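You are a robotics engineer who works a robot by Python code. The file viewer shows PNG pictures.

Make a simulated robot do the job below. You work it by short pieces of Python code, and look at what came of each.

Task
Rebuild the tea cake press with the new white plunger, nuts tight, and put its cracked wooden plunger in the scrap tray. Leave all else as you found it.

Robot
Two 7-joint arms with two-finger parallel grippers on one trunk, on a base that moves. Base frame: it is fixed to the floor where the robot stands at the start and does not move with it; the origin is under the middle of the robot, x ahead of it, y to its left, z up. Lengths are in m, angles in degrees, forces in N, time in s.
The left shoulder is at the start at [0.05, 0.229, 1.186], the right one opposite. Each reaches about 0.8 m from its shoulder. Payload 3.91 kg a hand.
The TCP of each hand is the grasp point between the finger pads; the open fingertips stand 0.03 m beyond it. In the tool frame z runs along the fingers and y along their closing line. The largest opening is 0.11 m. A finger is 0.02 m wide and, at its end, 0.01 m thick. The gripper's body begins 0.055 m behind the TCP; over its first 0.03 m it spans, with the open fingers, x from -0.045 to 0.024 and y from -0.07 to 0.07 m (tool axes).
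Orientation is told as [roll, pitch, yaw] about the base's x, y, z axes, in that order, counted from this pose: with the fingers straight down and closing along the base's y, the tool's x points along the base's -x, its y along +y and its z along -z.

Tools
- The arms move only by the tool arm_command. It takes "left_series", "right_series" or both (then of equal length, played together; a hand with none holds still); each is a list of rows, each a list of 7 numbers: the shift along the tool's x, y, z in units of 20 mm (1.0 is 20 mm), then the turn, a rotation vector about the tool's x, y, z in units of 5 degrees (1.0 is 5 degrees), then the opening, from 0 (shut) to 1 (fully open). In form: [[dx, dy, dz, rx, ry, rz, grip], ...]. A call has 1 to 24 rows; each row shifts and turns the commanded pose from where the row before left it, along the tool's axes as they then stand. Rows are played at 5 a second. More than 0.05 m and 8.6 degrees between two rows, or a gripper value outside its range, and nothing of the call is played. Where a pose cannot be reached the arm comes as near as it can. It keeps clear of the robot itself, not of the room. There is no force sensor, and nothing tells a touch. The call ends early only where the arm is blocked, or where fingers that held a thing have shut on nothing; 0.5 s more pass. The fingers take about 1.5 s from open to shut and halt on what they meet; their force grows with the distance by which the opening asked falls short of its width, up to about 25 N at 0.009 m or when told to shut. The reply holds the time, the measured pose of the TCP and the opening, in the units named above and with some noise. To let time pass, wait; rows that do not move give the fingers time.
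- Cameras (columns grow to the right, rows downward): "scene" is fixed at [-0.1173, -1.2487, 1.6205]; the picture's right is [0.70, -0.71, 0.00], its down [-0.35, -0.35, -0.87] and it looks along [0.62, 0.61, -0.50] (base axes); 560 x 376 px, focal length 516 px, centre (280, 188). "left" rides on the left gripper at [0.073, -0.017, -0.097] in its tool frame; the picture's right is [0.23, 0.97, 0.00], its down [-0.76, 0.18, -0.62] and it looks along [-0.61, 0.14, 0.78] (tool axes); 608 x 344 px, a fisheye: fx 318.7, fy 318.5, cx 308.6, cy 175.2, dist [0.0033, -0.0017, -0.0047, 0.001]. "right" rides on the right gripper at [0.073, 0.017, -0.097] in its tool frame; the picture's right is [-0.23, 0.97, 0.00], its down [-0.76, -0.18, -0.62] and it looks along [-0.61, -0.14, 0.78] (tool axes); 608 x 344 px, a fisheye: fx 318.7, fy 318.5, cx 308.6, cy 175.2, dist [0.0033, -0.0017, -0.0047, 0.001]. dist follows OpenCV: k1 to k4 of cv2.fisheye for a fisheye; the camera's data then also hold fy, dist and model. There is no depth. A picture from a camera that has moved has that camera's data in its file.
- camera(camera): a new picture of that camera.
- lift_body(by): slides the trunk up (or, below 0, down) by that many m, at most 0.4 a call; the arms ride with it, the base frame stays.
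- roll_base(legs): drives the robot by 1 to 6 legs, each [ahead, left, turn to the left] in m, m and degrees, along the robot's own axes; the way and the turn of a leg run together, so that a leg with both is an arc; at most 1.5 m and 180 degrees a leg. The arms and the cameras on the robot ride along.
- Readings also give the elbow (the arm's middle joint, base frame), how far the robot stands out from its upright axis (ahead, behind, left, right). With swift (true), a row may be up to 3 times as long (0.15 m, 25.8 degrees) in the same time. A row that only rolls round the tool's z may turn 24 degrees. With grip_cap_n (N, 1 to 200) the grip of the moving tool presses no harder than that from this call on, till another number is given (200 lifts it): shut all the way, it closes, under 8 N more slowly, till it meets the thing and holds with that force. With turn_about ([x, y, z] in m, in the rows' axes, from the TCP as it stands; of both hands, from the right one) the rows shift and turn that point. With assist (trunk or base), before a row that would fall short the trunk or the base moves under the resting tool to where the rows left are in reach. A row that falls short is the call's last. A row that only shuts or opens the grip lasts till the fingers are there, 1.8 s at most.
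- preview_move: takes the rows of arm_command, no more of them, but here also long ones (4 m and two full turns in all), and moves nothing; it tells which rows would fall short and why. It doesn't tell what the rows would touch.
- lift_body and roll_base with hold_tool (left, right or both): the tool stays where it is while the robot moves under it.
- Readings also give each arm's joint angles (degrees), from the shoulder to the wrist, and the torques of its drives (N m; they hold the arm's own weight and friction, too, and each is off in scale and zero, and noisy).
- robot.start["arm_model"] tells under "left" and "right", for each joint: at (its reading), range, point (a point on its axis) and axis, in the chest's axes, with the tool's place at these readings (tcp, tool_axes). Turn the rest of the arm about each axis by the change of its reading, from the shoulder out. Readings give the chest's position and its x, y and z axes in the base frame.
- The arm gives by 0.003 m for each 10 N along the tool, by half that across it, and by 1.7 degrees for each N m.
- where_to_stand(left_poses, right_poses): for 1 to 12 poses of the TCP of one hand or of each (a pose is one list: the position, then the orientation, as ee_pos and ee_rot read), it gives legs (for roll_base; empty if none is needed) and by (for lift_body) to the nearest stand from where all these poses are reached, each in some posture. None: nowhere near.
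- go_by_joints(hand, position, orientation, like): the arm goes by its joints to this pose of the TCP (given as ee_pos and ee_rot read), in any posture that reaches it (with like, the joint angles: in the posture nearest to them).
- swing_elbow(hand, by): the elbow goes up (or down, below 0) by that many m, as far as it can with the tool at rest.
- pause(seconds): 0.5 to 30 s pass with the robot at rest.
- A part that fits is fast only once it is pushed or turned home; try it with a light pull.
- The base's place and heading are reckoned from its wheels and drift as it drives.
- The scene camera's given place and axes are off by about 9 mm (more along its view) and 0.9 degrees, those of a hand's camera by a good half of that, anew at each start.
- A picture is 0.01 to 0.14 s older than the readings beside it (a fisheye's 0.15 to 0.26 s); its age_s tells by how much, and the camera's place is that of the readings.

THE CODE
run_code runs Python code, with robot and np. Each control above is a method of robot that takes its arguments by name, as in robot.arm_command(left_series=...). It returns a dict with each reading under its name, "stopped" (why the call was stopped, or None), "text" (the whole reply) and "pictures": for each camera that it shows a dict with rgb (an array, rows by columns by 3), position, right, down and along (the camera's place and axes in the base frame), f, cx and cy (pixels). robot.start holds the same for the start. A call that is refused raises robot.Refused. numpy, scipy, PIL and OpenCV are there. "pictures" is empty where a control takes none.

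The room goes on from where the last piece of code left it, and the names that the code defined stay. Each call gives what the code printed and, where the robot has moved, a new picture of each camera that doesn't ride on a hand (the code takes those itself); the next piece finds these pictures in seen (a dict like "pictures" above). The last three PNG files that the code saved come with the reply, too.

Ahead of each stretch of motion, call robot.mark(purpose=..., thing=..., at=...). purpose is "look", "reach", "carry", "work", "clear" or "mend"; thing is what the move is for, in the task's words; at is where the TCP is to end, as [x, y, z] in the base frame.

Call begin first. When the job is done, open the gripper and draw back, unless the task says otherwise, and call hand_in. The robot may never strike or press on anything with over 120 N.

Request:
begin()

```text
The code runs in /workdir/runs/start0.
time: 0.0
left_ee_pos: [0.4149, -0.0387, 1.0931]
left_ee_rot: [0.0, 0.1, 0.0]
left_gripper_width: 0.11
left_joint angles: [95.4, 7.6, -78.8, 89.2, 95.3, -102.0, 82.8]
left_joint torques: [13.2, 1.37, 6.5, -1.17, 0.1, -0.02, 0.12]
left_elbow: [0.3598, 0.249, 1.2215]
right_ee_pos: [0.3228, -0.3558, 1.1052]
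right_ee_rot: [-0.1, 0.0, 0.0]
right_gripper_width: 0.1101
right_joint angles: [-9.0, 102.8, 25.2, 124.3, -70.5, 95.6, -140.8]
right_joint torques: [5.9, 8.71, 4.98, -1.83, -0.04, 0.02, 0.02]
right_elbow: [0.0789, -0.5285, 1.2571]
trunk travel left (down, up): [-0.406, 0.097]
robot x, y, heading: [0.0023, 0.0029, -0.1]
stands out: [0.46, 0.295, 0.308, 0.599]
chest position: [-0.0008, 0.0009, 1.1869]
chest axes: [[1.0, 0.0, 0.0], [0.0, 1.0, 0.0], [0.0, 0.0, 1.0]]
at 0 s; pictures: scene
```

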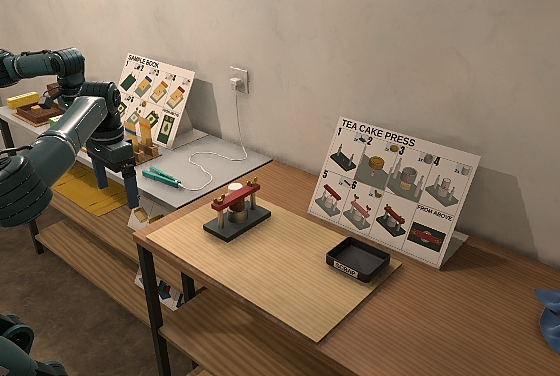

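```python
from PIL import Image
import cv2, json
print(robot.start.keys())
print(robot.start['text'])
print(json.dumps(robot.start['arm_model']))
P={}
for c in ['scene','left','right']:
    r=robot.camera(camera=c)
    p=r['pictures'][c]; P[c]=p
    print({k:v for k,v in p.items() if k!='rgb'})
    im=Image.fromarray(p['rgb']); im=im.resize((im.width*2,im.height*2),Image.LANCZOS); im.save(c+'.png')
```

```text
dict_keys(['stopped', 'text', 'time', 'left_ee_pos', 'left_ee_rot', 'left_gripper_width', 'left_joint angles', 'left_joint torques', 'left_elbow', 'right_ee_pos', 'right_ee_rot', 'right_gripper_width', 'right_joint angles', 'right_joint torques', 'right_elbow', 'trunk travel left (down, up)', 'robot x, y, heading', 'stands out', 'chest position', 'chest axes', 'pictures', 'arm_model'])
time: 0.0
left_ee_pos: [0.4149, -0.0387, 1.0931]
left_ee_rot: [0.0, 0.1, 0.0]
left_gripper_width: 0.11
left_joint angles: [95.4, 7.6, -78.8, 89.2, 95.3, -102.0, 82.8]
left_joint torques: [13.2, 1.37, 6.5, -1.17, 0.1, -0.02, 0.12]
left_elbow: [0.3598, 0.249, 1.2215]
right_ee_pos: [0.3228, -0.3558, 1.1052]
right_ee_rot: [-0.1, 0.0, 0.0]
right_gripper_width: 0.1101
right_joint angles: [-9.0, 102.8, 25.2, 124.3, -70.5, 95.6, -140.8]
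right_joint torques: [5.9, 8.71, 4.98, -1.83, -0.04, 0.02, 0.02]
right_elbow: [0.0789, -0.5285, 1.2571]
trunk travel left (down, up): [-0.406, 0.097]
robot x, y, heading: [0.0023, 0.0029, -0.1]
stands out: [0.46, 0.295, 0.308, 0.599]
chest position: [-0.0008, 0.0009, 1.1869]
chest axes: [[1.0, 0.0, 0.0], [0.0, 1.0, 0.0], [0.0, 0.0, 1.0]]
{"left": {"at": [95.41, 7.56, -78.77, 89.24, 95.32, -101.96, 82.77], "range": [[-66.0, 170.0], [-23.0, 147.0], [-147.0, 147.0], [2.0, 144.0], [-164.0, 164.0], [-115.0, 115.0], [-172.0, 172.0]], "point": [[0.05, 0.1646, 0.0], [0.05, 0.229, 0.0], [0.1418, 0.2412, 0.0087], [0.3581, 0.2504, 0.0331], [0.3897, 0.1601, 0.0548], [0.4148, -0.0379, 0.0971], [0.4148, -0.0379, 0.0421]], "axis": [[0.0, -1.0, 0.0], [-0.0943, 0.0, 0.9955], [-0.9869, -0.1316, -0.0934], [0.118, -0.1931, -0.9741], [-0.1232, 0.9705, -0.2073], [-0.992, -0.1259, 0.0], [0.0, 0.0, 1.0]], "slides": [false, false, false, false, false, false, false], "tcp": [0.4148, -0.0379, -0.0929], "tool_axes": [[-1.0, 0.0, 0.0], [0.0, 1.0, 0.0], [0.0, 0.0, -1.0]]}, "right": {"at": [-9.04, 102.84, 25.24, 124.34, -70.48, 95.64, -140.83], "range": [[-66.0, 170.0], [-23.0, 147.0], [-147.0, 147.0], [2.0, 144.0], [-164.0, 164.0], [-115.0, 115.0], [-172.0, 172.0]], "point": [[0.05, -0.1646, 0.0], [0.05, -0.229, 0.0], [0.0532, -0.3197, 0.0204], [0.08, -0.5293, 0.0734], [0.1655, -0.4841, 0.0895], [0.323, -0.3559, 0.1094], [0.3229, -0.3559, 0.0544]], "axis": [[0.0, -1.0, 0.0], [-0.9876, 0.0, 0.1572], [0.0349, -0.975, 0.2195], [-0.2826, 0.2011, 0.9379], [0.7719, 0.6282, 0.0979], [-0.6312, 0.7756, -0.0001], [-0.0002, -0.0003, -1.0]], "slides": [false, false, false, false, false, false, false], "tcp": [0.3229, -0.356, -0.0806], "tool_axes": [[-1.0, 0.0005, 0.0002], [0.0005, 1.0, -0.0003], [-0.0002, -0.0003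, -1.0]]}}
{'position': array([-0.1173, -1.2487,  1.6205]), 'right': array([ 0.7025, -0.7117,  0.    ]), 'down': array([-0.3549, -0.3503, -0.8668]), 'along': array([ 0.6169,  0.6089, -0.4987]), 'f': 516.5, 'cx': 280.0, 'cy': 188.0, 'age_s': 0.083}
{'position': array([ 0.3396, -0.0547,  1.1899]), 'right': array([-0.2269,  0.9739, -0.0014]), 'down': array([0.7614, 0.1783, 0.6233]), 'along': array([ 0.6073,  0.1404, -0.782 ]), 'f': 318.7, 'cx': 308.6, 'cy': 175.2, 'fy': 318.5, 'dist': array([ 0.0033, -0.0017, -0.0047,  0.001 ]), 'model': 'fisheye', 'age_s': 0.245}
{'position': array([ 0.2519, -0.3386,  1.2013]), 'right': array([ 2.272e-01,  9.738e-01, -7.000e-04]), 'down': array([ 0.7614, -0.1772,  0.6236]), 'along': array([ 0.6071, -0.1422, -0.7817]), 'f': 318.7, 'cx': 308.6, 'cy': 175.2, 'fy': 318.5, 'dist': array([ 0.0033, -0.0017, -0.0047,  0.001 ]), 'model': 'fisheye', 'age_s': 0.195}
at 0 s; pictures: scene.png, left.png, right.png
```

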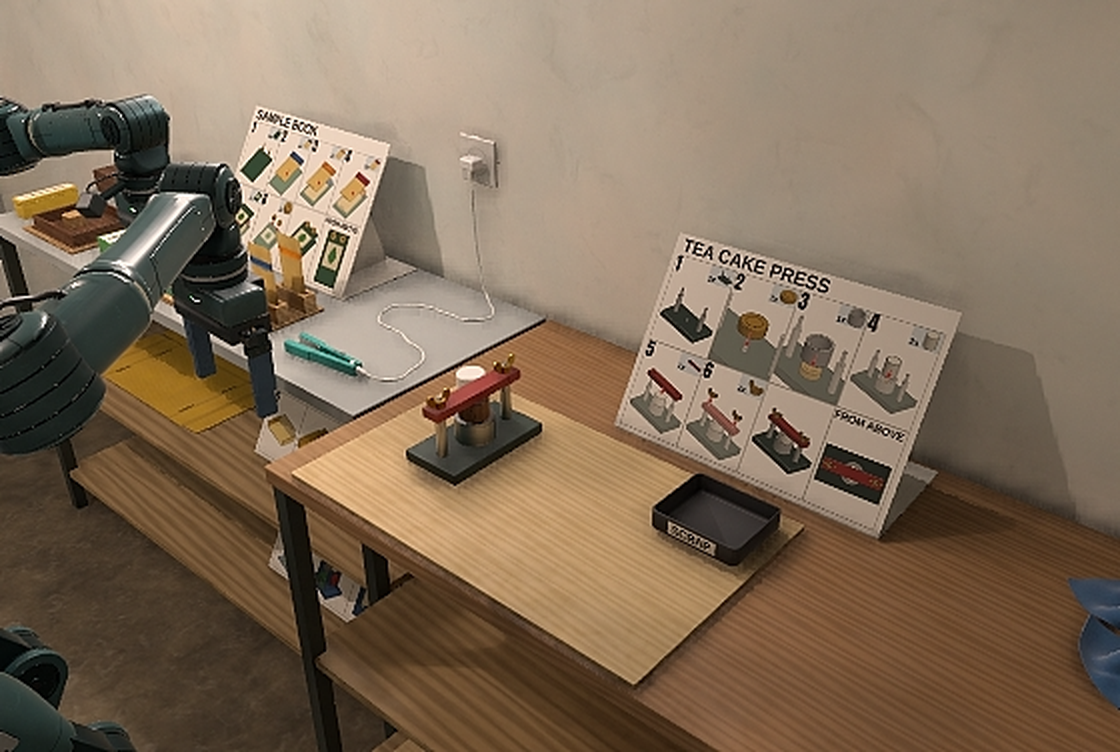

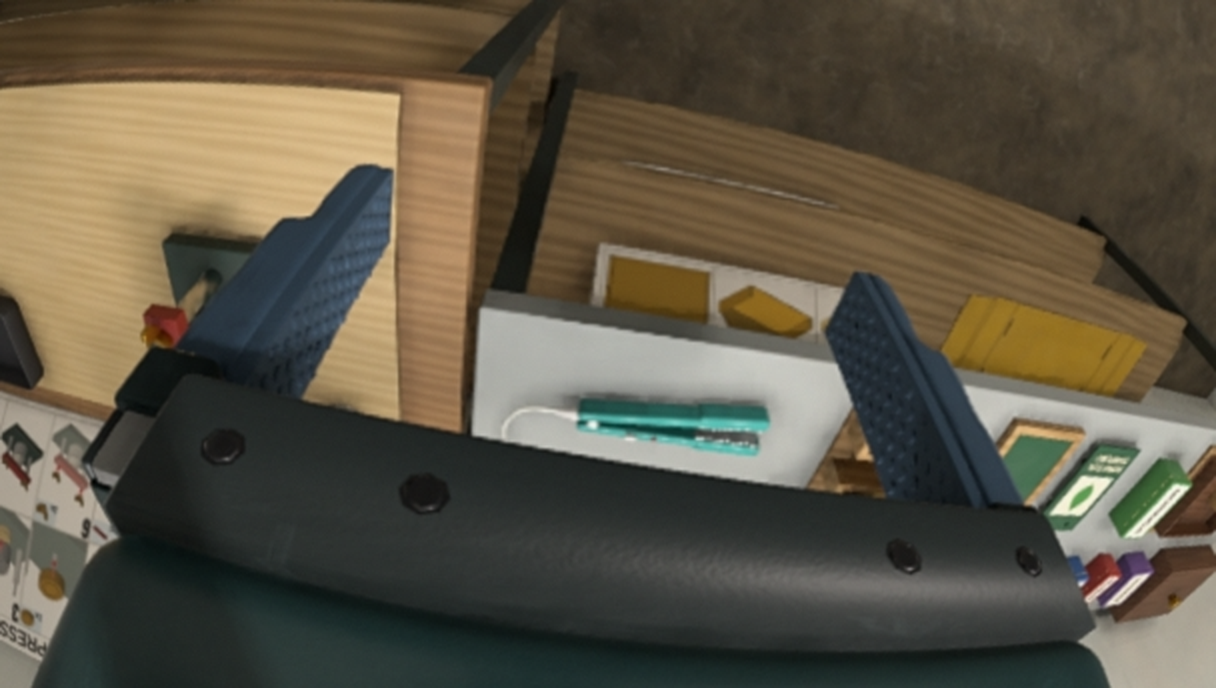

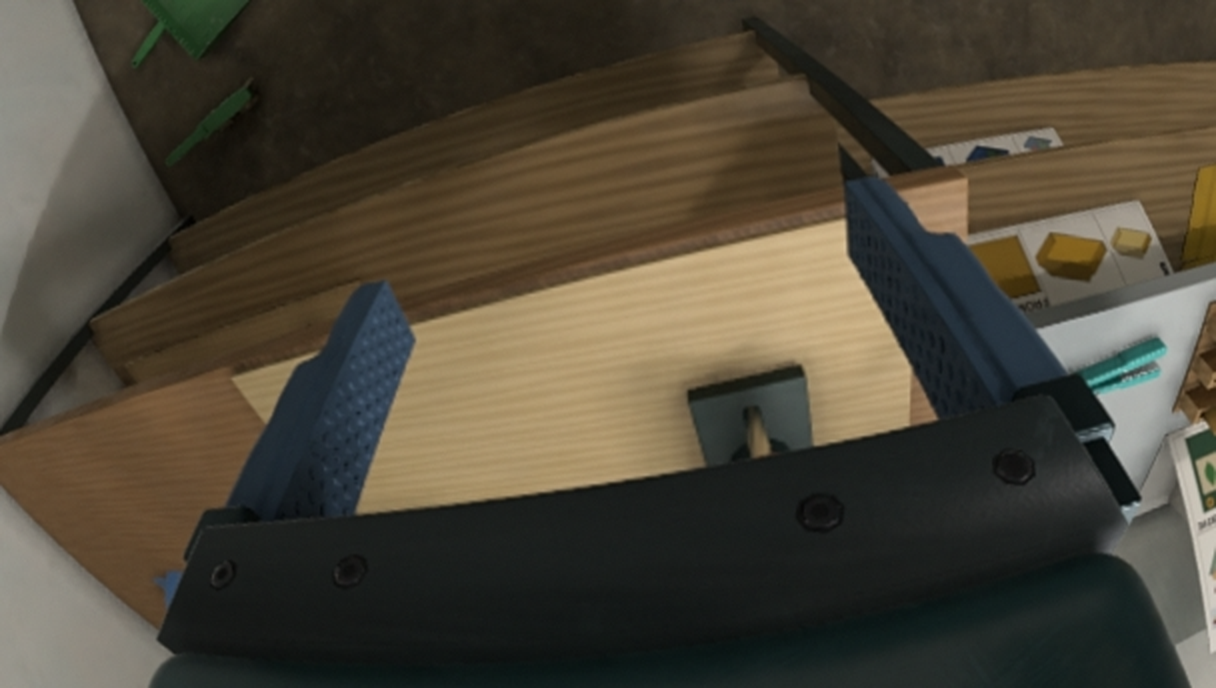

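```python
def grab(c,n=6):
    ims=[]
    for i in range(n):
        p=robot.camera(camera=c)['pictures'][c]; ims.append(p['rgb'].astype(float))
    p=dict(p); p['rgb']=np.clip(np.mean(ims,0),0,255).astype(np.uint8); return p
def crop(p,box,s,name,grid=None):
    im=Image.fromarray(p['rgb'] if isinstance(p,dict) else p).crop(box)
    im=im.resize((int(im.width*s),int(im.height*s)),Image.BICUBIC)
    if grid:
        from PIL import ImageDraw
        d=ImageDraw.Draw(im)
        for x in range((box[0]//grid+1)*grid,box[2],grid):
            X=(x-box[0]+.5)*s; d.line([(X,0),(X,8)],fill='red'); d.text((X+2,8),str(x),fill='red')
        for y in range((box[1]//grid+1)*grid,box[3],grid):
            Y=(y-box[1]+.5)*s; d.line([(0,Y),(8,Y)],fill='red'); d.text((10,Y-5),str(y),fill='red')
    im.save(name)
S0=grab('scene',12)
crop(S0,(295,108,490,278),6,'a.png')
crop(S0,(190,165,285,250),11,'b.png',10)
```

```text
at 0 s; pictures: a.png, b.png
```

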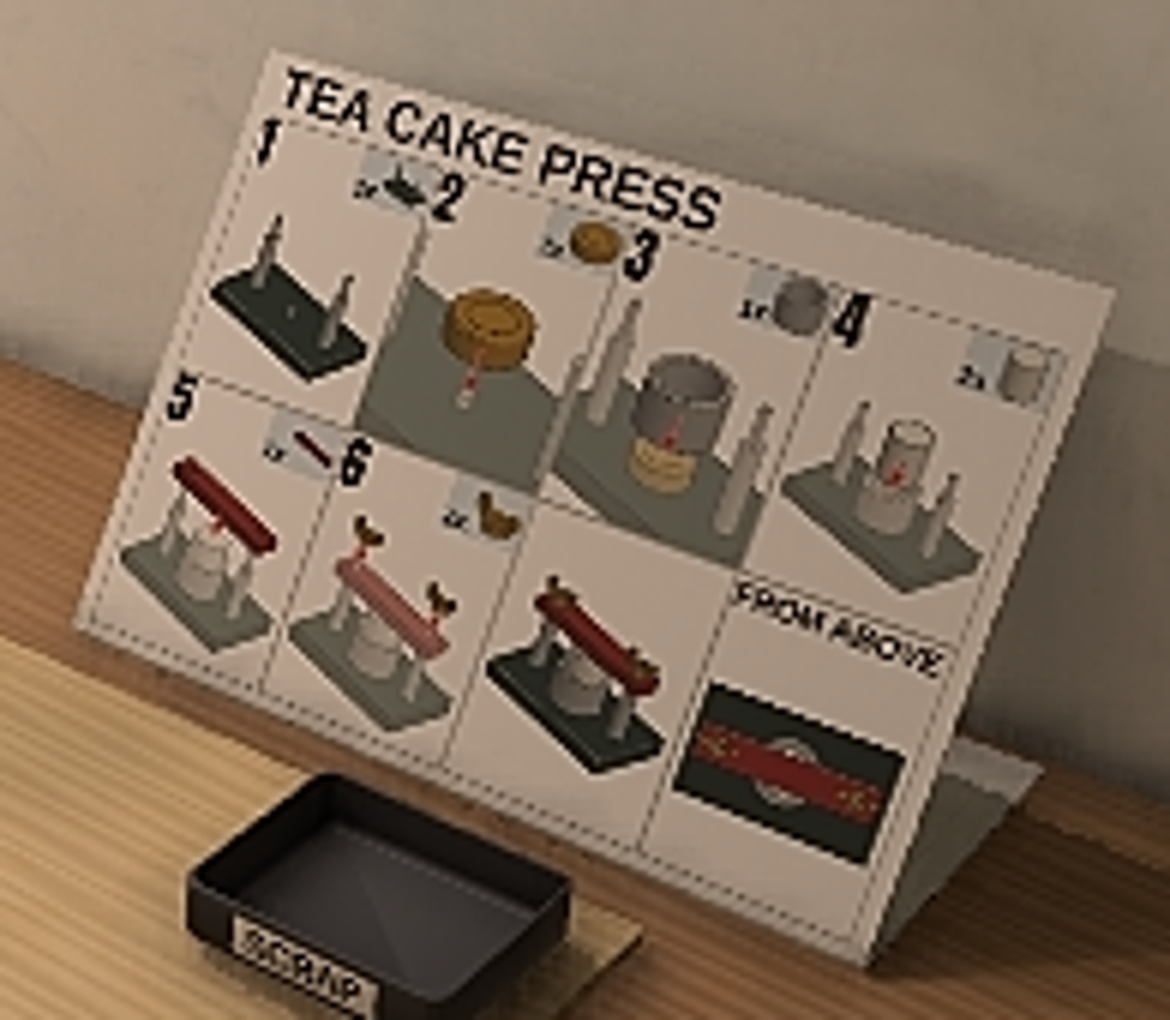

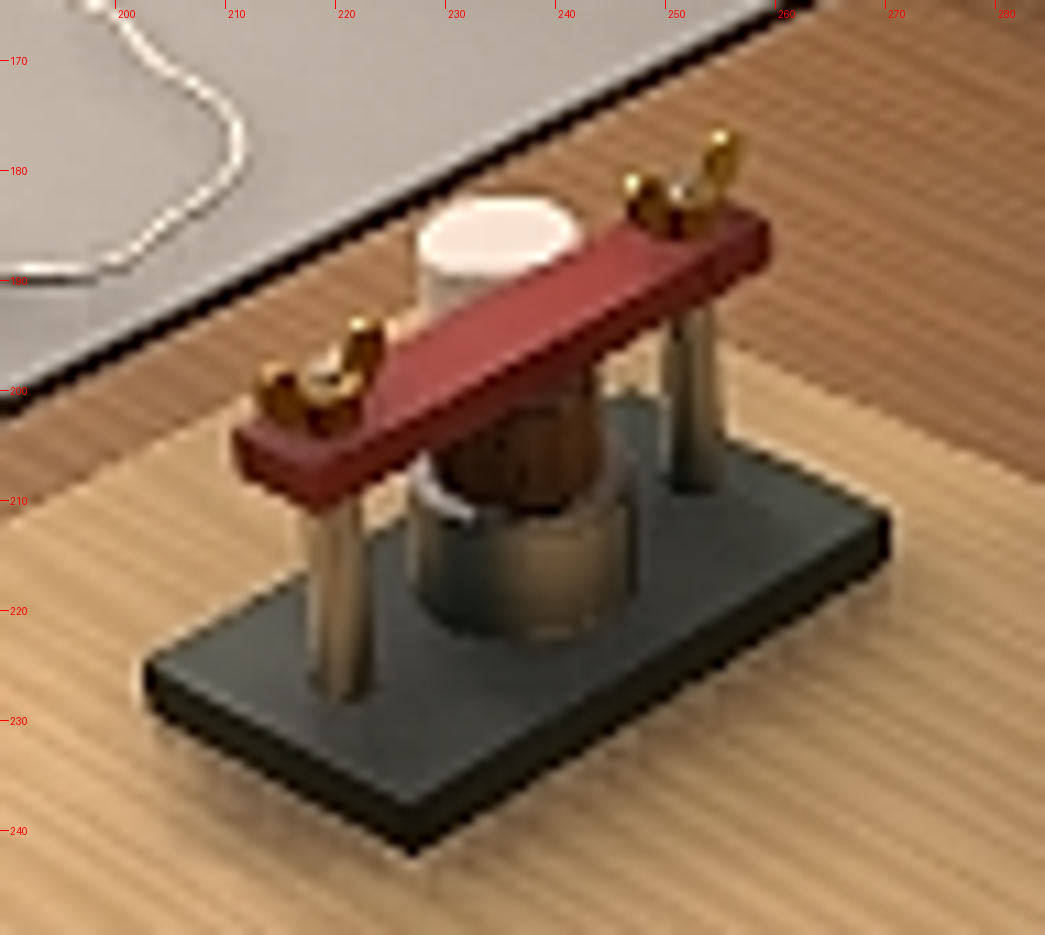

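```python
from scipy.spatial.transform import Rotation as Rot
from scipy.optimize import least_squares
def ray(p,u,v):
    x=(u-p['cx'])/p['f']; y=(v-p['cy'])/p.get('fy',p['f'])
    if p.get('model')=='fisheye':
        td=np.hypot(x,y); k=p['dist']; t=td
        for i in range(20):
            t=td/(1+k[0]*t**2+k[1]*t**4+k[2]*t**6+k[3]*t**8)
        s=np.sin(t)/max(td,1e-9); d=np.array([x*s,y*s,np.cos(t)])
    else:
        d=np.array([x,y,1.]); d/=np.linalg.norm(d)
    return np.array(p['position']), d[0]*np.array(p['right'])+d[1]*np.array(p['down'])+d[2]*np.array(p['along'])
def proj(p,X):
    X=np.atleast_2d(X)-p['position']
    x=X@p['right'];y=X@p['down'];z=X@p['along']
    if p.get('model')=='fisheye':
        r=np.hypot(x,y); t=np.arctan2(r,z); k=p['dist']
        td=t*(1+k[0]*t**2+k[1]*t**4+k[2]*t**6+k[3]*t**8); s=td/np.maximum(r,1e-9)
        o=np.stack([p['cx']+p['f']*x*s,p['cy']+p['fy']*y*s],1)
    else: o=np.stack([p['cx']+p['f']*x/z,p['cy']+p['f']*y/z],1)
    return o.squeeze()
def onz(p,u,v,z):
    o,d=ray(p,u,v); return o+d*(z-o[2])/d[2]
def tri(*obs):
    A=np.zeros((3,3));b=np.zeros(3)
    for p,u,v in obs:
        o,d=ray(p,u,v); M=np.eye(3)-np.outer(d,d); A+=M;b+=M@o
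    X=np.linalg.solve(A,b)
    return X,[np.round(proj(p,X)-[u,v],1) for p,u,v in obs]
np.set_printoptions(precision=4,suppress=True,linewidth=150)
L0=grab('left',8);R0=grab('right',8)
crop(L0,(0,20,260,230),4.5,'a.png',10)
crop(R0,(320,70,500,240),6,'b.png',10)
crop(S0,(125,150,415,350),4.2,'c.png',10)
```

```text
at 0 s; pictures: a.png, b.png, c.png
```

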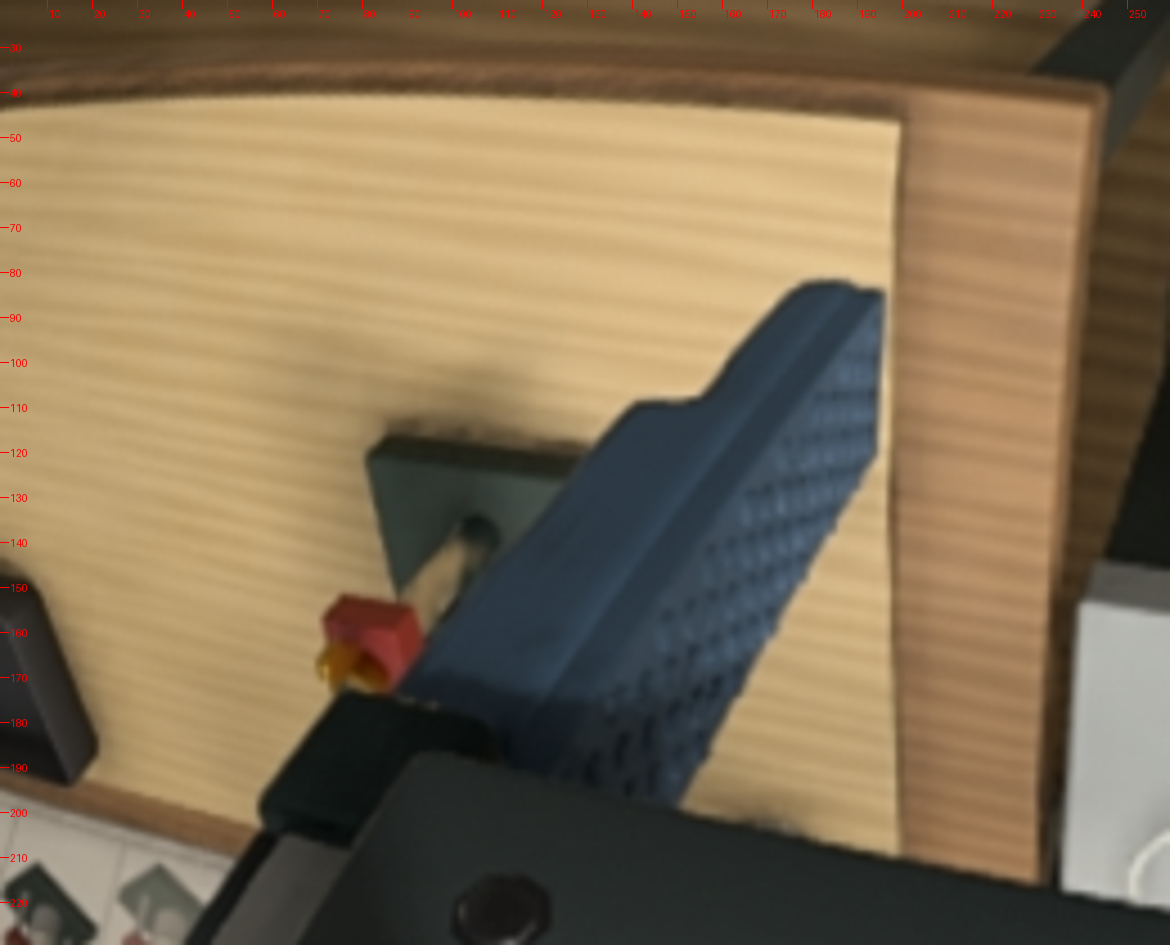

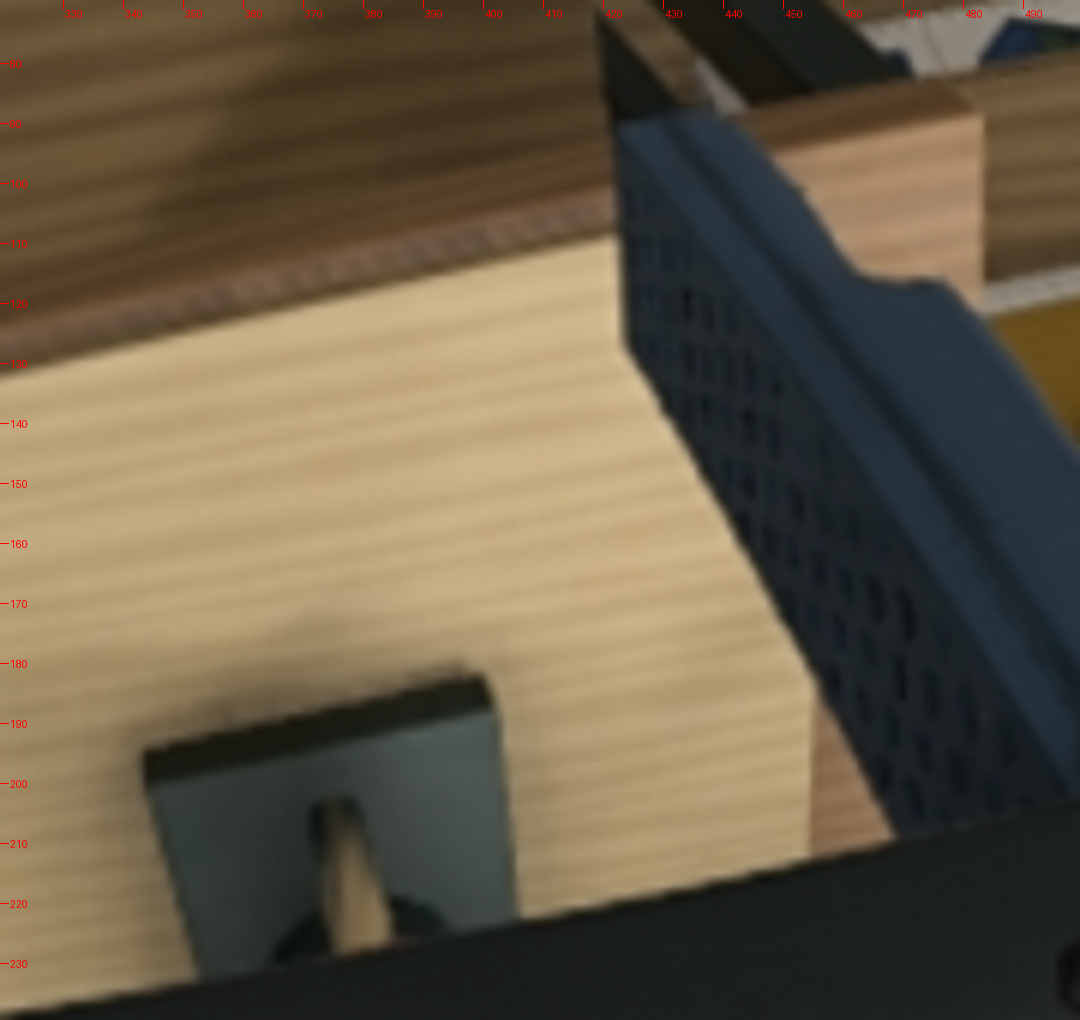

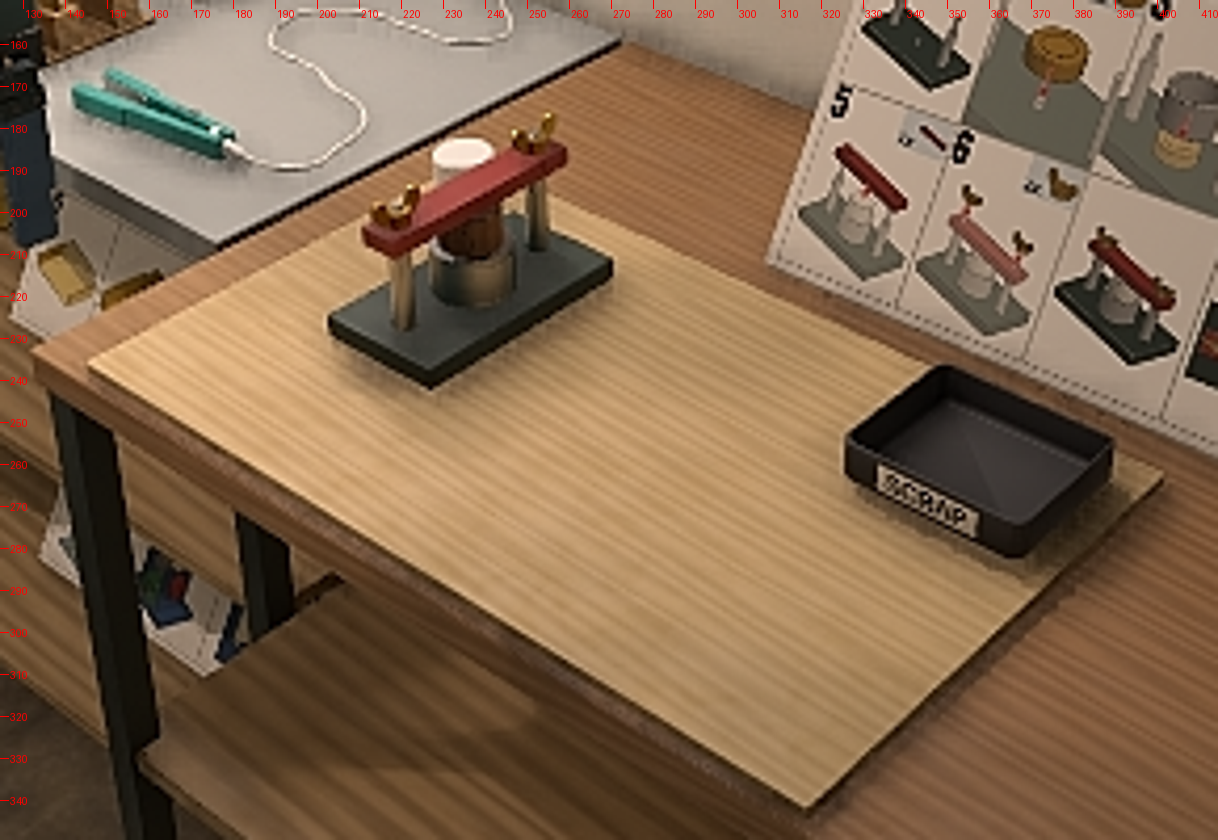

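```python
print('table corner',tri((S0,130,233),(L0,244,41),(R0,483,88.5)))
print('base near right top',tri((S0,227,237.7),(L0,81,122),(R0,344,201.5)))
print('base near right bot',tri((S0,227,242),(L0,85.5,116),(R0,343.5,195)))
print('base near left top',tri((S0,202.5,225),(R0,402,187.5)))
print('board corner',tri((S0,143,235.5),(L0,199.5,46.5)))
print('bar near right top',tri((S0,218,207.5),(L0,71.5,158)))
print('bar near left top',tri((S0,210.7,203.7),(L0,88.5,160)))
```

```text
table corner (array([ 0.4529, -0.1138,  0.7908]), [array([ 5.6, -2.7]), array([-0.8, -2.5]), array([ 3. , -8.9])])
base near right top (array([ 0.5963, -0.358 ,  0.8259]), [array([ 3.3, -3.5]), array([-1.7, -2.3]), array([ 2. , -6.5])])
base near right bot (array([ 0.5948, -0.3578,  0.8118]), [array([ 3.1, -3.2]), array([-1.6, -1.6]), array([ 1.7, -6.5])])
base near left top (array([ 0.5789, -0.2705,  0.8343]), [array([ 2. , -3.6]), array([-1.6, -7.1])])
board corner (array([ 0.4576, -0.1637,  0.8028]), [array([ 3.3, -2.3]), array([ 3.3, -7.8])])
bar near right top (array([ 0.5973, -0.3192,  0.9009]), [array([ 1.7, -2.6]), array([ 1.3, -6. ])])
bar near left top (array([ 0.596 , -0.2897,  0.8999]), [array([ 1.6, -2.4]), array([ 1.3, -5.7])])
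at 0 s; pictures: none, as the robot has not moved
```

```python
# shift the scene camera so that it agrees with the hand cameras on the base corner
X,res=tri((L0,81,122),(R0,344,201.5));print('hands only',X,res)
print(tri((L0,244,41),(R0,483,88.5)))
for nm,u,v,z in [('bNR',227,237.7,.826),('bNL',202.5,225,.826),('bFR',270.5,211.3,.826),('post1',220.5,227,.826),('post2',252.5,208,.826),('sleeve',237.5,217,.826),
 ('nut1',218.7,198.3,.915),('nut2',251.3,181.5,.915),('white',234.8,185.8,.875),('trayA',346,236,.84),('trayB',323,253,.84),('trayC',364,275,.84),('trayD',387,255,.84),
 ('board',143,235.5,.81),('board',313.5,340.5,.81),('board',399,263,.81),('card',305,212,.805),('card',439,269,.805)]:
    print(nm,onz(S0,u,v,z))
def Rtool(rot): return Rot.from_euler('xyz',rot,degrees=True).as_matrix()@np.diag([-1,1,-1.])
for h,p in (('left',L0),('right',R0)):
    T=np.array(robot.start[h+'_ee_pos']);Rm=Rtool(robot.start[h+'_ee_rot'])
    pts=np.array([[x,y,.03] for y in(-.055,.055) for x in (.01,-.01)])
    print(h,proj(p,T+pts@Rm.T), proj(S0,T+pts@Rm.T))
print(robot.where_to_stand(right_poses=[[0.75,-0.31,0.93,0,0,-90],[0.615,-0.31,0.93,0,0,-90],[0.75,-0.31,1.0,0,0,-90]])['text'])
crop(S0,(0,250,200,376),5,'a.png',10)
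crop(S0,(70,120,160,220),9,'b.png',10)
```

```text
hands only [ 0.6083 -0.3623  0.8214] [array([-1.2,  2.4]), array([ 0.2, -2.6])]
(array([ 0.4633, -0.1152,  0.7861]), [array([-2.3,  4. ]), array([ 0.7, -3.8])])
bNR [ 0.5797 -0.364   0.826 ]
bNL [ 0.5713 -0.2703  0.826 ]
bFR [ 0.7513 -0.3532  0.826 ]
post1 [ 0.5998 -0.313   0.826 ]
post2 [ 0.7272 -0.3035  0.826 ]
sleeve [ 0.6653 -0.3084  0.826 ]
nut1 [ 0.6025 -0.3102  0.915 ]
nut2 [ 0.7249 -0.3045  0.915 ]
white [ 0.7215 -0.2356  0.875 ]
trayA [ 0.7904 -0.5947  0.84  ]
trayB [ 0.6927 -0.5995  0.84  ]
trayC [ 0.6955 -0.7231  0.84  ]
trayD [ 0.7976 -0.7174  0.84  ]
board [ 0.4403 -0.1761  0.81  ]
board [ 0.4817 -0.7554  0.81  ]
board [ 0.8264 -0.7373  0.81  ]
card [ 0.8426 -0.4042  0.805 ]
card [ 0.8818 -0.8184  0.805 ]
left [[191.244   94.2813]
 [189.976  131.4467]
 [420.1993 141.0687]
 [404.6074 172.3619]] [[ 99.6097 145.6898]
 [106.8192 143.3125]
 [ 78.9193 133.2341]
 [ 85.9644 131.0834]]
right [[191.4184 134.9352]
 [207.3908 167.0607]
 [423.9427  86.4664]
 [425.6123 124.8324]] [[134.9448 201.0395]
 [143.4815 197.4282]
 [107.3928 182.4737]
 [115.723  179.2806]]
legs: [[0.3, 0.15, 0.0]]
by: 0.0
at 0 s; pictures: scene, a.png, b.png
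```

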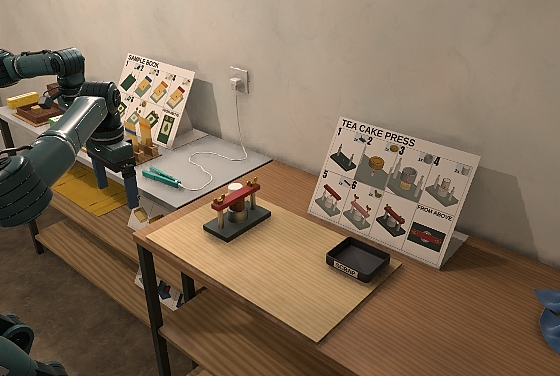

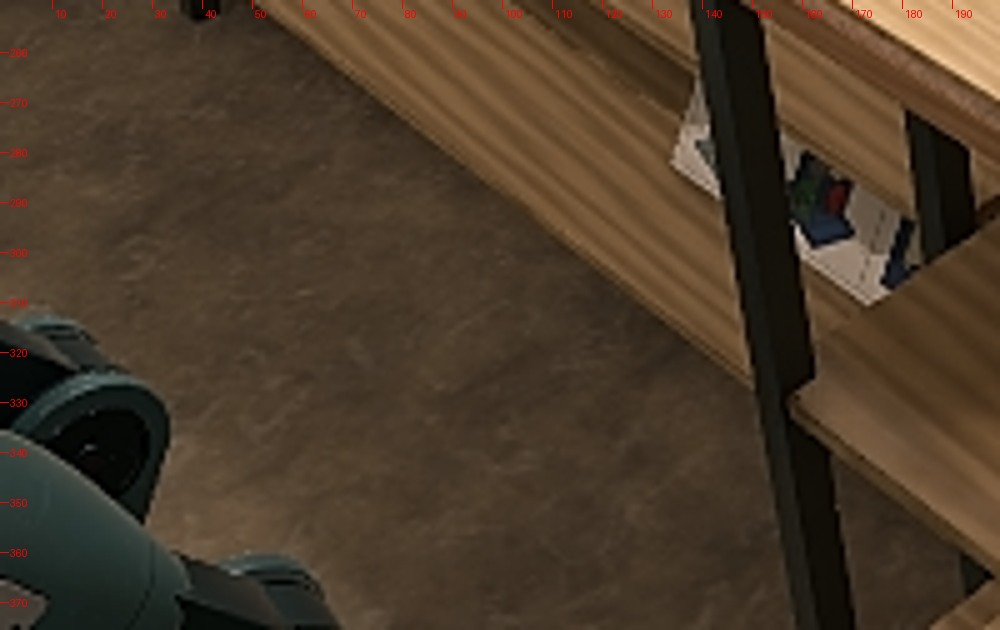

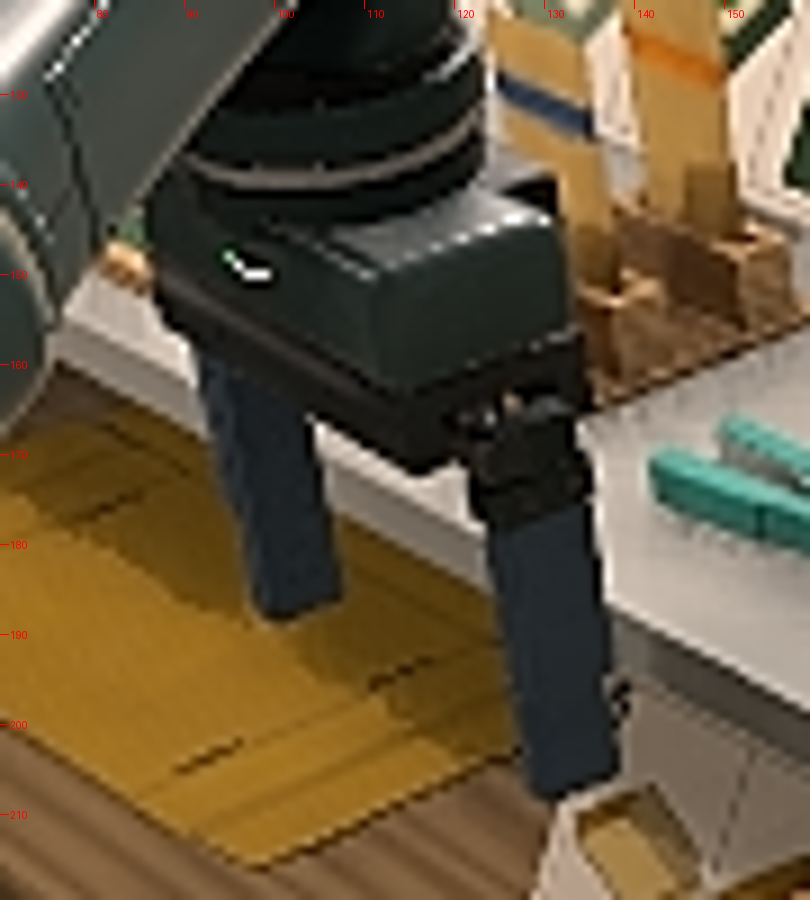

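```python
def gam(p,g=0.6):
    a=p['rgb'] if isinstance(p,dict) else p
    return (255*(a/255.)**g).astype(np.uint8)
def multi(items,name):
    ims=[]
    for p,box,s in items:
        crop(p,box,s,'/tmp/_t.png',10); ims.append(Image.open('/tmp/_t.png').copy())
    W=sum(i.width for i in ims);H=max(i.height for i in ims)
    o=Image.new('RGB',(W,H));x=0
    for i in ims: o.paste(i,(x,0));x+=i.width
    o.save(name)
multi([(gam(R0),(150,125,220,205),9),(gam(R0),(410,75,480,155),9)],'a.png')
multi([(gam(L0),(140,70,210,150),9),(gam(L0),(400,125,470,205),9)],'b.png')
```

```text
at 0 s; pictures: a.png, _t.png, b.png
```

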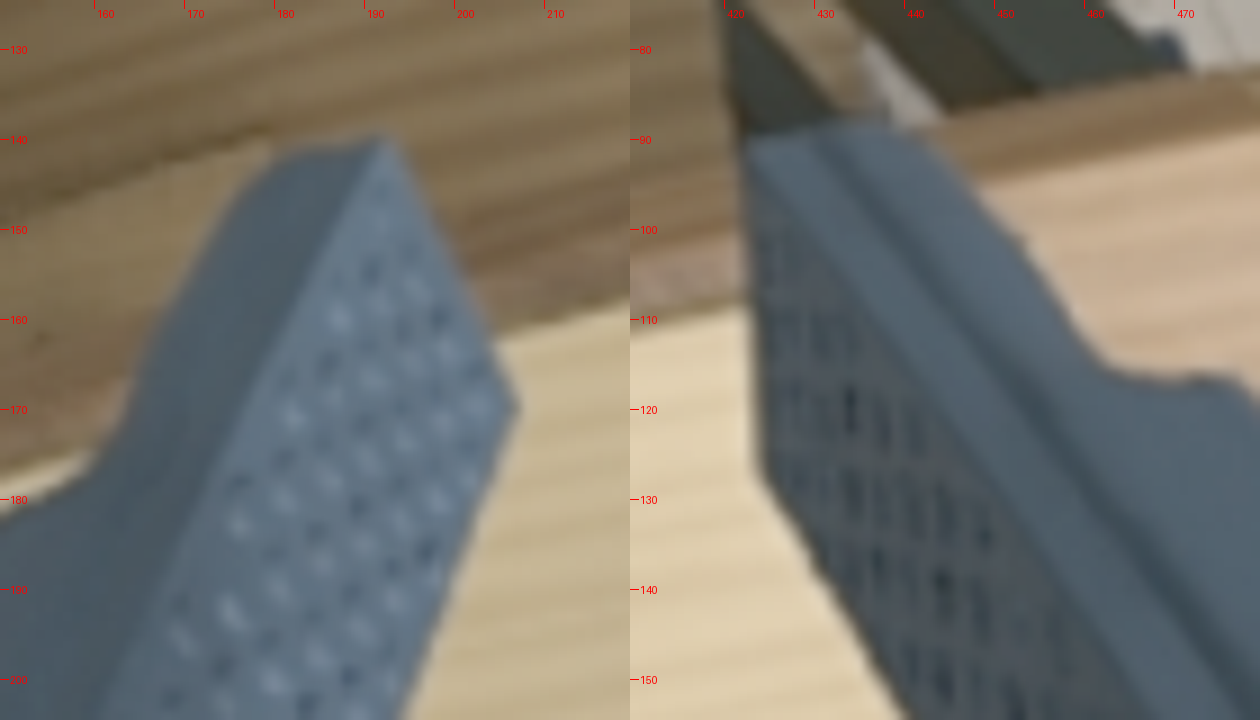

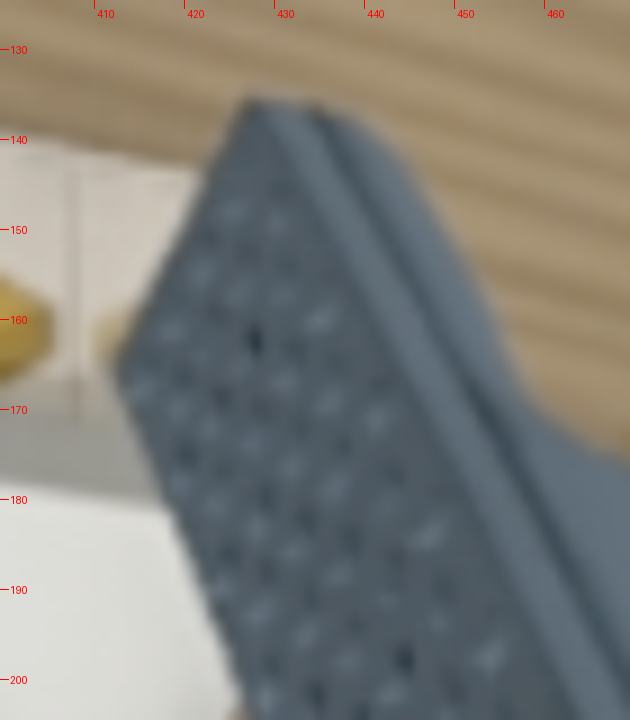

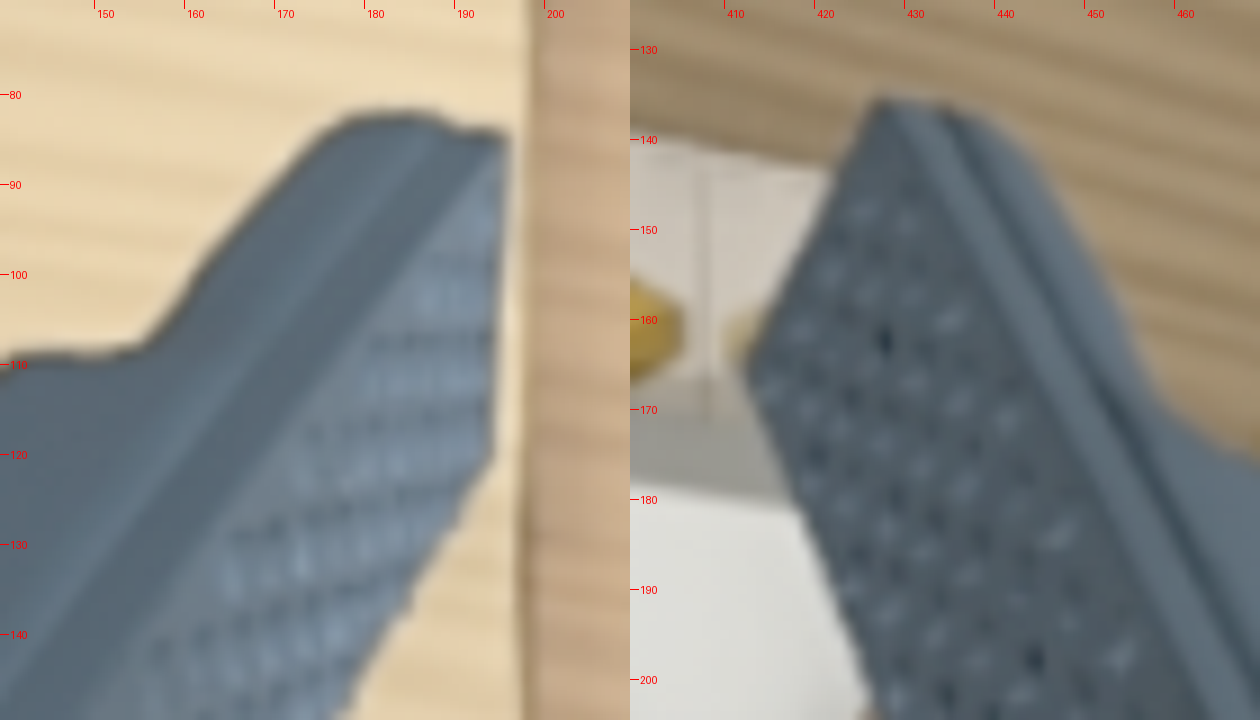

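```python
import io
def crop_im(p,box,s,grid=10):
    from PIL import ImageDraw
    im=Image.fromarray(p['rgb'] if isinstance(p,dict) else p).crop(box)
    im=im.resize((int(im.width*s),int(im.height*s)),Image.BICUBIC)
    if grid:
        d=ImageDraw.Draw(im)
        for x in range((box[0]//grid+1)*grid,box[2],grid):
            X=(x-box[0]+.5)*s; d.line([(X,0),(X,8)],fill='red'); d.text((X+2,8),str(x),fill='red')
        for y in range((box[1]//grid+1)*grid,box[3],grid):
            Y=(y-box[1]+.5)*s; d.line([(0,Y),(8,Y)],fill='red'); d.text((10,Y-5),str(y),fill='red')
    return im
def hcat(ims,name):
    W=sum(i.width for i in ims);H=max(i.height for i in ims)
    o=Image.new('RGB',(W,H));x=0
    for i in ims: o.paste(i,(x,0));x+=i.width
    o.save(name)
r=robot.camera(camera='right'); print(r.keys()); print(r['text'])
ps=[robot.camera(camera='right')['pictures']['right'] for i in range(5)]
for p in ps: print(p['position'],p['right'],p['along'])
print(robot.preview_move(right_series=[[0,0,0,0,0,0,1]]))
```

```text
dict_keys(['stopped', 'text', 'taken', 'pictures'])
taken
[ 0.2519 -0.3386  1.2013] [ 0.2272  0.9738 -0.0007] [ 0.6071 -0.1422 -0.7817]
[ 0.2519 -0.3386  1.2013] [ 0.2272  0.9738 -0.0007] [ 0.6071 -0.1422 -0.7817]
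[ 0.2519 -0.3386  1.2013] [ 0.2272  0.9738 -0.0007] [ 0.6071 -0.1422 -0.7817]
[ 0.2519 -0.3386  1.2013] [ 0.2272  0.9738 -0.0007] [ 0.6071 -0.1422 -0.7817]
[ 0.2519 -0.3386  1.2013] [ 0.2272  0.9738 -0.0007] [ 0.6071 -0.1422 -0.7817]
{'stopped': None, 'text': 'every row is in reach', 'every row is in reach': '', 'pictures': {}}
at 0 s; pictures: scene
```

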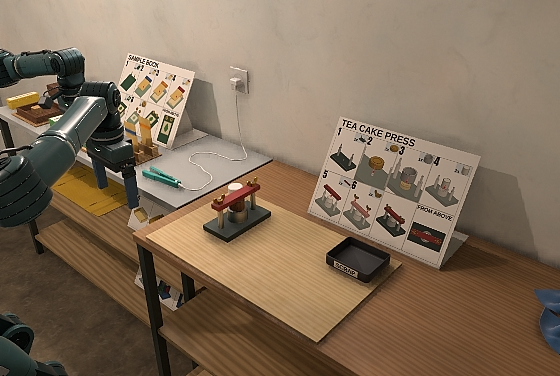

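```python
def orth(M):
    U,_,V=np.linalg.svd(M); return U@V
MOUNT={'right':(np.array([.073,.017,-.0965]),orth(np.array([[-.227,.9739,0],[-.7614,-.1778,-.6234],[-.6072,-.1413,.7818]]).T)),
       'left':(np.array([.073,-.017,-.0965]),orth(np.array([[.227,.9739,0],[-.7614,.1778,-.6234],[-.6072,.1413,.7818]]).T))}
def camR(p): return orth(np.array([p['right'],p['down'],p['along']]).T)
def tool_of(p,h):
    t,M=MOUNT[h]; Rt=camR(p)@M.T; return p['position']-Rt@t,Rt
def corr(p,e):
    q=dict(p); Rc=camR(p); q['position']=p['position']+Rc@e[:3]
    R2=Rc@Rot.from_rotvec(e[3:]).as_matrix(); q['right'],q['down'],q['along']=R2.T; return q
TIP=np.array([[x,y,.03] for y in(-.055,.055) for x in (.0097,-.0097)])
TIPOBS={'right':np.array([(192.5,139),(207.3,169.5),(421.8,90),(423.7,127.3)]),'left':np.array([(196.2,84),(194.2,120.3),(426.7,135),(412.2,165.3)])}
V={'S0':(S0,'scene'),'L0':(L0,'left'),'R0':(R0,'right')}
OBS={'tc':[('S0',130,233),('L0',244,41),('R0',483,88.5)],
'bNRt':[('S0',227,237.7),('L0',81,122),('R0',344,201.5)],
'bNRb':[('S0',227,242),('L0',85.5,116),('R0',343.5,195)],
'bNLt':[('S0',202.5,225),('R0',402,187.5)],
'board':[('S0',143,235.5),('L0',199.5,46.5)],
'barNR':[('S0',218,207.5),('L0',71.5,158)],
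'barNL':[('S0',210.7,203.7),('L0',88.5,160)]}
names=list(OBS)
def unpack(x): return {'scene':x[:6],'left':x[6:12],'right':x[12:18]},dict(zip(names,x[18:].reshape(-1,3)))
def resid(x):
    E,X=unpack(x); C={k:corr(p,E[c]) for k,(p,c) in V.items()}; r=[]
    for n in names:
        for v,u,w in OBS[n]: r+=list((proj(C[v],X[n])-[u,w])/0.7)
    for h,v in (('left','L0'),('right','R0')):
        T,Rt=tool_of(V[v][0],h); r+=list(((proj(C[v],T+TIP@Rt.T)-TIPOBS[h])/0.7).ravel())
    T,Rt=tool_of(R0,'right')
    r+=list((proj(C['S0'],T+np.array([[0,-.061,.03],[0,.057,.03]])@Rt.T)-[[133.5,206.8],[102.5,187.3]]).ravel()/1.0)
    r+=list(E['scene']/([.006]*3+[.01]*3))+list(E['left']/([.003]*3+[.006]*3))+list(E['right']/([.003]*3+[.006]*3))
    return np.array(r)
x0=np.r_[np.zeros(18),np.concatenate([tri(*[(V[v][0],u,w) for v,u,w in OBS[n]])[0] for n in names])]
s=least_squares(resid,x0); E,X=unpack(s.x); print(E,X,s.cost,np.round(s.fun,1),sep='\n')
Sc=corr(S0,E['scene'])
zt=X['bNRt'][2]
for nm,u,v,z in [('bNR',227,237.7,0),('bNL',202.5,225,0),('bFR',270.5,211.3,0),('post1',220.5,226,0),('post2',252.5,207.5,0),('sleeve',237.5,217,0),
 ('nut1',218.7,198.3,.089),('nut2',251.3,181.5,.089),('white',234.8,185.8,.04),('trayA',346,236,.014),('trayB',323,253,.014),('trayC',364,275,.014),('trayD',387,255,.014),
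 ('board',143,235.5,-.014),('board',313.5,340.5,-.014),('board',399,263,-.014),('card',305,212,-.02),('card',439,269,-.02)]:
    print(nm,onz(Sc,u,v,z+zt))
for z in (0.1,0.2,0.3): print('wheel',onz(Sc,33,333,z),onz(Sc,60,363,z))
Rc0=corr(R0,E['right'])
for z in (0.1,0.15,0.2,0.3,0.45): print('shelf',z,onz(Rc0,375,17,z),onz(Rc0,86,118,z),onz(Rc0,403,38,z),onz(Rc0,46,160,z))
print(onz(Rc0,374,9,0),onz(Rc0,92,109,0))
```

```text
{'scene': array([ 0.0017, -0.0061,  0.0013,  0.0043,  0.014 ,  0.0071]), 'left': array([-0.0015,  0.0014,  0.0012, -0.0071, -0.0004, -0.0096]), 'right': array([-0.0004,  0.001 , -0.0004,  0.0058,  0.0083,  0.0024])}
{'tc': array([ 0.4625, -0.1145,  0.7947]), 'bNRt': array([ 0.6102, -0.3595,  0.8246]), 'bNRb': array([ 0.6082, -0.3591,  0.8106]), 'bNLt': array([ 0.6045, -0.2621,  0.8224]), 'board': array([ 0.4729, -0.1674,  0.8091]), 'barNR': array([ 0.6149, -0.3251,  0.9041]), 'barNL': array([ 0.6135, -0.2953,  0.9025])}
14.167206139073572
[ 0.3  0.8 -0.9  1.3  1.  -1.7 -0.   0.   0.2 -0.5 -0.   0.6 -0.6  0.4  0.2  0.2 -0.3  0.3 -0.2  0.3  0.   0.2  0.5 -0.4  0.1 -0.3  0.3 -0.5  0.1
 -0.3 -0.1  0.1 -0.   0.1  0.  -0.2 -0.1  1.   1.  -0.9 -0.8 -0.1 -0.3 -0.7  0.3 -0.2  0.1  1.  -0.4  0.  -0.5 -0.4  0.4 -0.7  0.3 -1.   0.2  0.4
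  1.4  0.7 -0.5  0.5  0.4 -1.2 -0.1 -1.6 -0.1  0.3 -0.1  1.   1.4  0.4]
bNR [ 0.6103 -0.3594  0.8246]
bNL [ 0.6036 -0.2641  0.8246]
bFR [ 0.7852 -0.3505  0.8246]
post1 [ 0.6349 -0.304   0.8246]
post2 [ 0.7635 -0.2976  0.8246]
sleeve [ 0.6985 -0.304   0.8246]
nut1 [ 0.6355 -0.3036  0.9136]
nut2 [ 0.7605 -0.2991  0.9136]
white [ 0.7681 -0.2175  0.8646]
trayA [ 0.8207 -0.5963  0.8386]
trayB [ 0.7211 -0.5999  0.8386]
trayC [ 0.7216 -0.7255  0.8386]
trayD [ 0.8257 -0.7211  0.8386]
board [ 0.4705 -0.1697  0.8106]
board [ 0.5021 -0.7567  0.8106]
board [ 0.8519 -0.7431  0.8106]
card [ 0.8757 -0.4047  0.8046]
card [ 0.9077 -0.8254  0.8046]
wheel [0.2941 0.5061 0.1   ] [0.2978 0.2828 0.1   ]
wheel [0.2674 0.3912 0.2   ] [0.2709 0.1825 0.2   ]
wheel [0.2407 0.2762 0.3   ] [0.2439 0.0822 0.3   ]
shelf 0.1 [ 0.4831 -0.1517  0.1   ] [ 0.5458 -1.4362  0.1   ] [ 0.5748 -0.0623  0.1   ] [ 0.6689 -1.8963  0.1   ]
shelf 0.15 [ 0.4726 -0.1602  0.15  ] [ 0.5324 -1.3865  0.15  ] [ 0.5602 -0.0749  0.15  ] [ 0.65   -1.8256  0.15  ]
shelf 0.2 [ 0.4622 -0.1687  0.2   ] [ 0.5191 -1.3367  0.2   ] [ 0.5455 -0.0874  0.2   ] [ 0.6311 -1.755   0.2   ]
shelf 0.3 [ 0.4412 -0.1857  0.3   ] [ 0.4925 -1.2372  0.3   ] [ 0.5163 -0.1126  0.3   ] [ 0.5933 -1.6137  0.3   ]
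shelf 0.45 [ 0.4098 -0.2112  0.45  ] [ 0.4526 -1.0878  0.45  ] [ 0.4724 -0.1502  0.45  ] [ 0.5366 -1.4018  0.45  ]
[ 0.4725 -0.1334  0.    ] [ 0.5419 -1.4678  0.    ]
at 0 s; pictures: none, as the robot has not moved
```

```python
from PIL import ImageDraw
def overlay(p,img,box,s,lines,grid=10):
    im=crop_im(img,box,s,grid); d=ImageDraw.Draw(im)
    for pts,col in lines:
        uv=np.atleast_2d(proj(p,np.array(pts))); xy=[((u-box[0]+.5)*s,(v-box[1]+.5)*s) for u,v in uv]
        if len(xy)==1: x,y=xy[0]; d.ellipse([x-2,y-2,x+2,y+2],fill=col)
        else: d.line(xy,fill=col)
    return im
def circ(c,r,n=48):
    a=np.linspace(0,2*np.pi,n+1); return np.array(c)+r*np.stack([np.cos(a),np.sin(a),0*a],1)
overlay(Sc,gam(S0),(0,250,200,376),6,[(circ([0,0,z],.295),c) for z,c in((0,'red'),(.1,'yellow'),(.2,'cyan'),(.3,'white'))]+[([[.295,0,0],[.295,0,.6]],'magenta'),([[.15,0,0],[.15,0,.8]],'lime')]).save('a.png')
AM=robot.start['arm_model']
def fk(h,q,allp=False):
    m=AM[h]; R=np.eye(3); t=np.zeros(3); pts=[]
    for i in range(7):
        a=np.array(m['axis'][i]);a/=np.linalg.norm(a);p=np.array(m['point'][i])
        pts.append(R@p+t)
        Ri=Rot.from_rotvec(a*np.radians(q[i]-m['at'][i])).as_matrix()
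        t=t+R@(p-Ri@p); R=R@Ri
    o=(R@np.array(m['tcp'])+t, R@np.array(m['tool_axes']).T)
    return o+(np.array(pts),) if allp else o
for j4 in (2,10,20,30,40,50,60):
    q=list(AM['right']['at']);q[3]=j4; P_=fk('right',q,True)[2]; print(j4,np.linalg.norm(P_[5]-P_[1]))
```

```text
2 0.6105707916040228
10 0.6111359128151508
20 0.6076575171844629
30 0.5995557270823458
40 0.5868922535001309
50 0.5697635594210962
60 0.548300133920914
at 0 s; pictures: a.png
```

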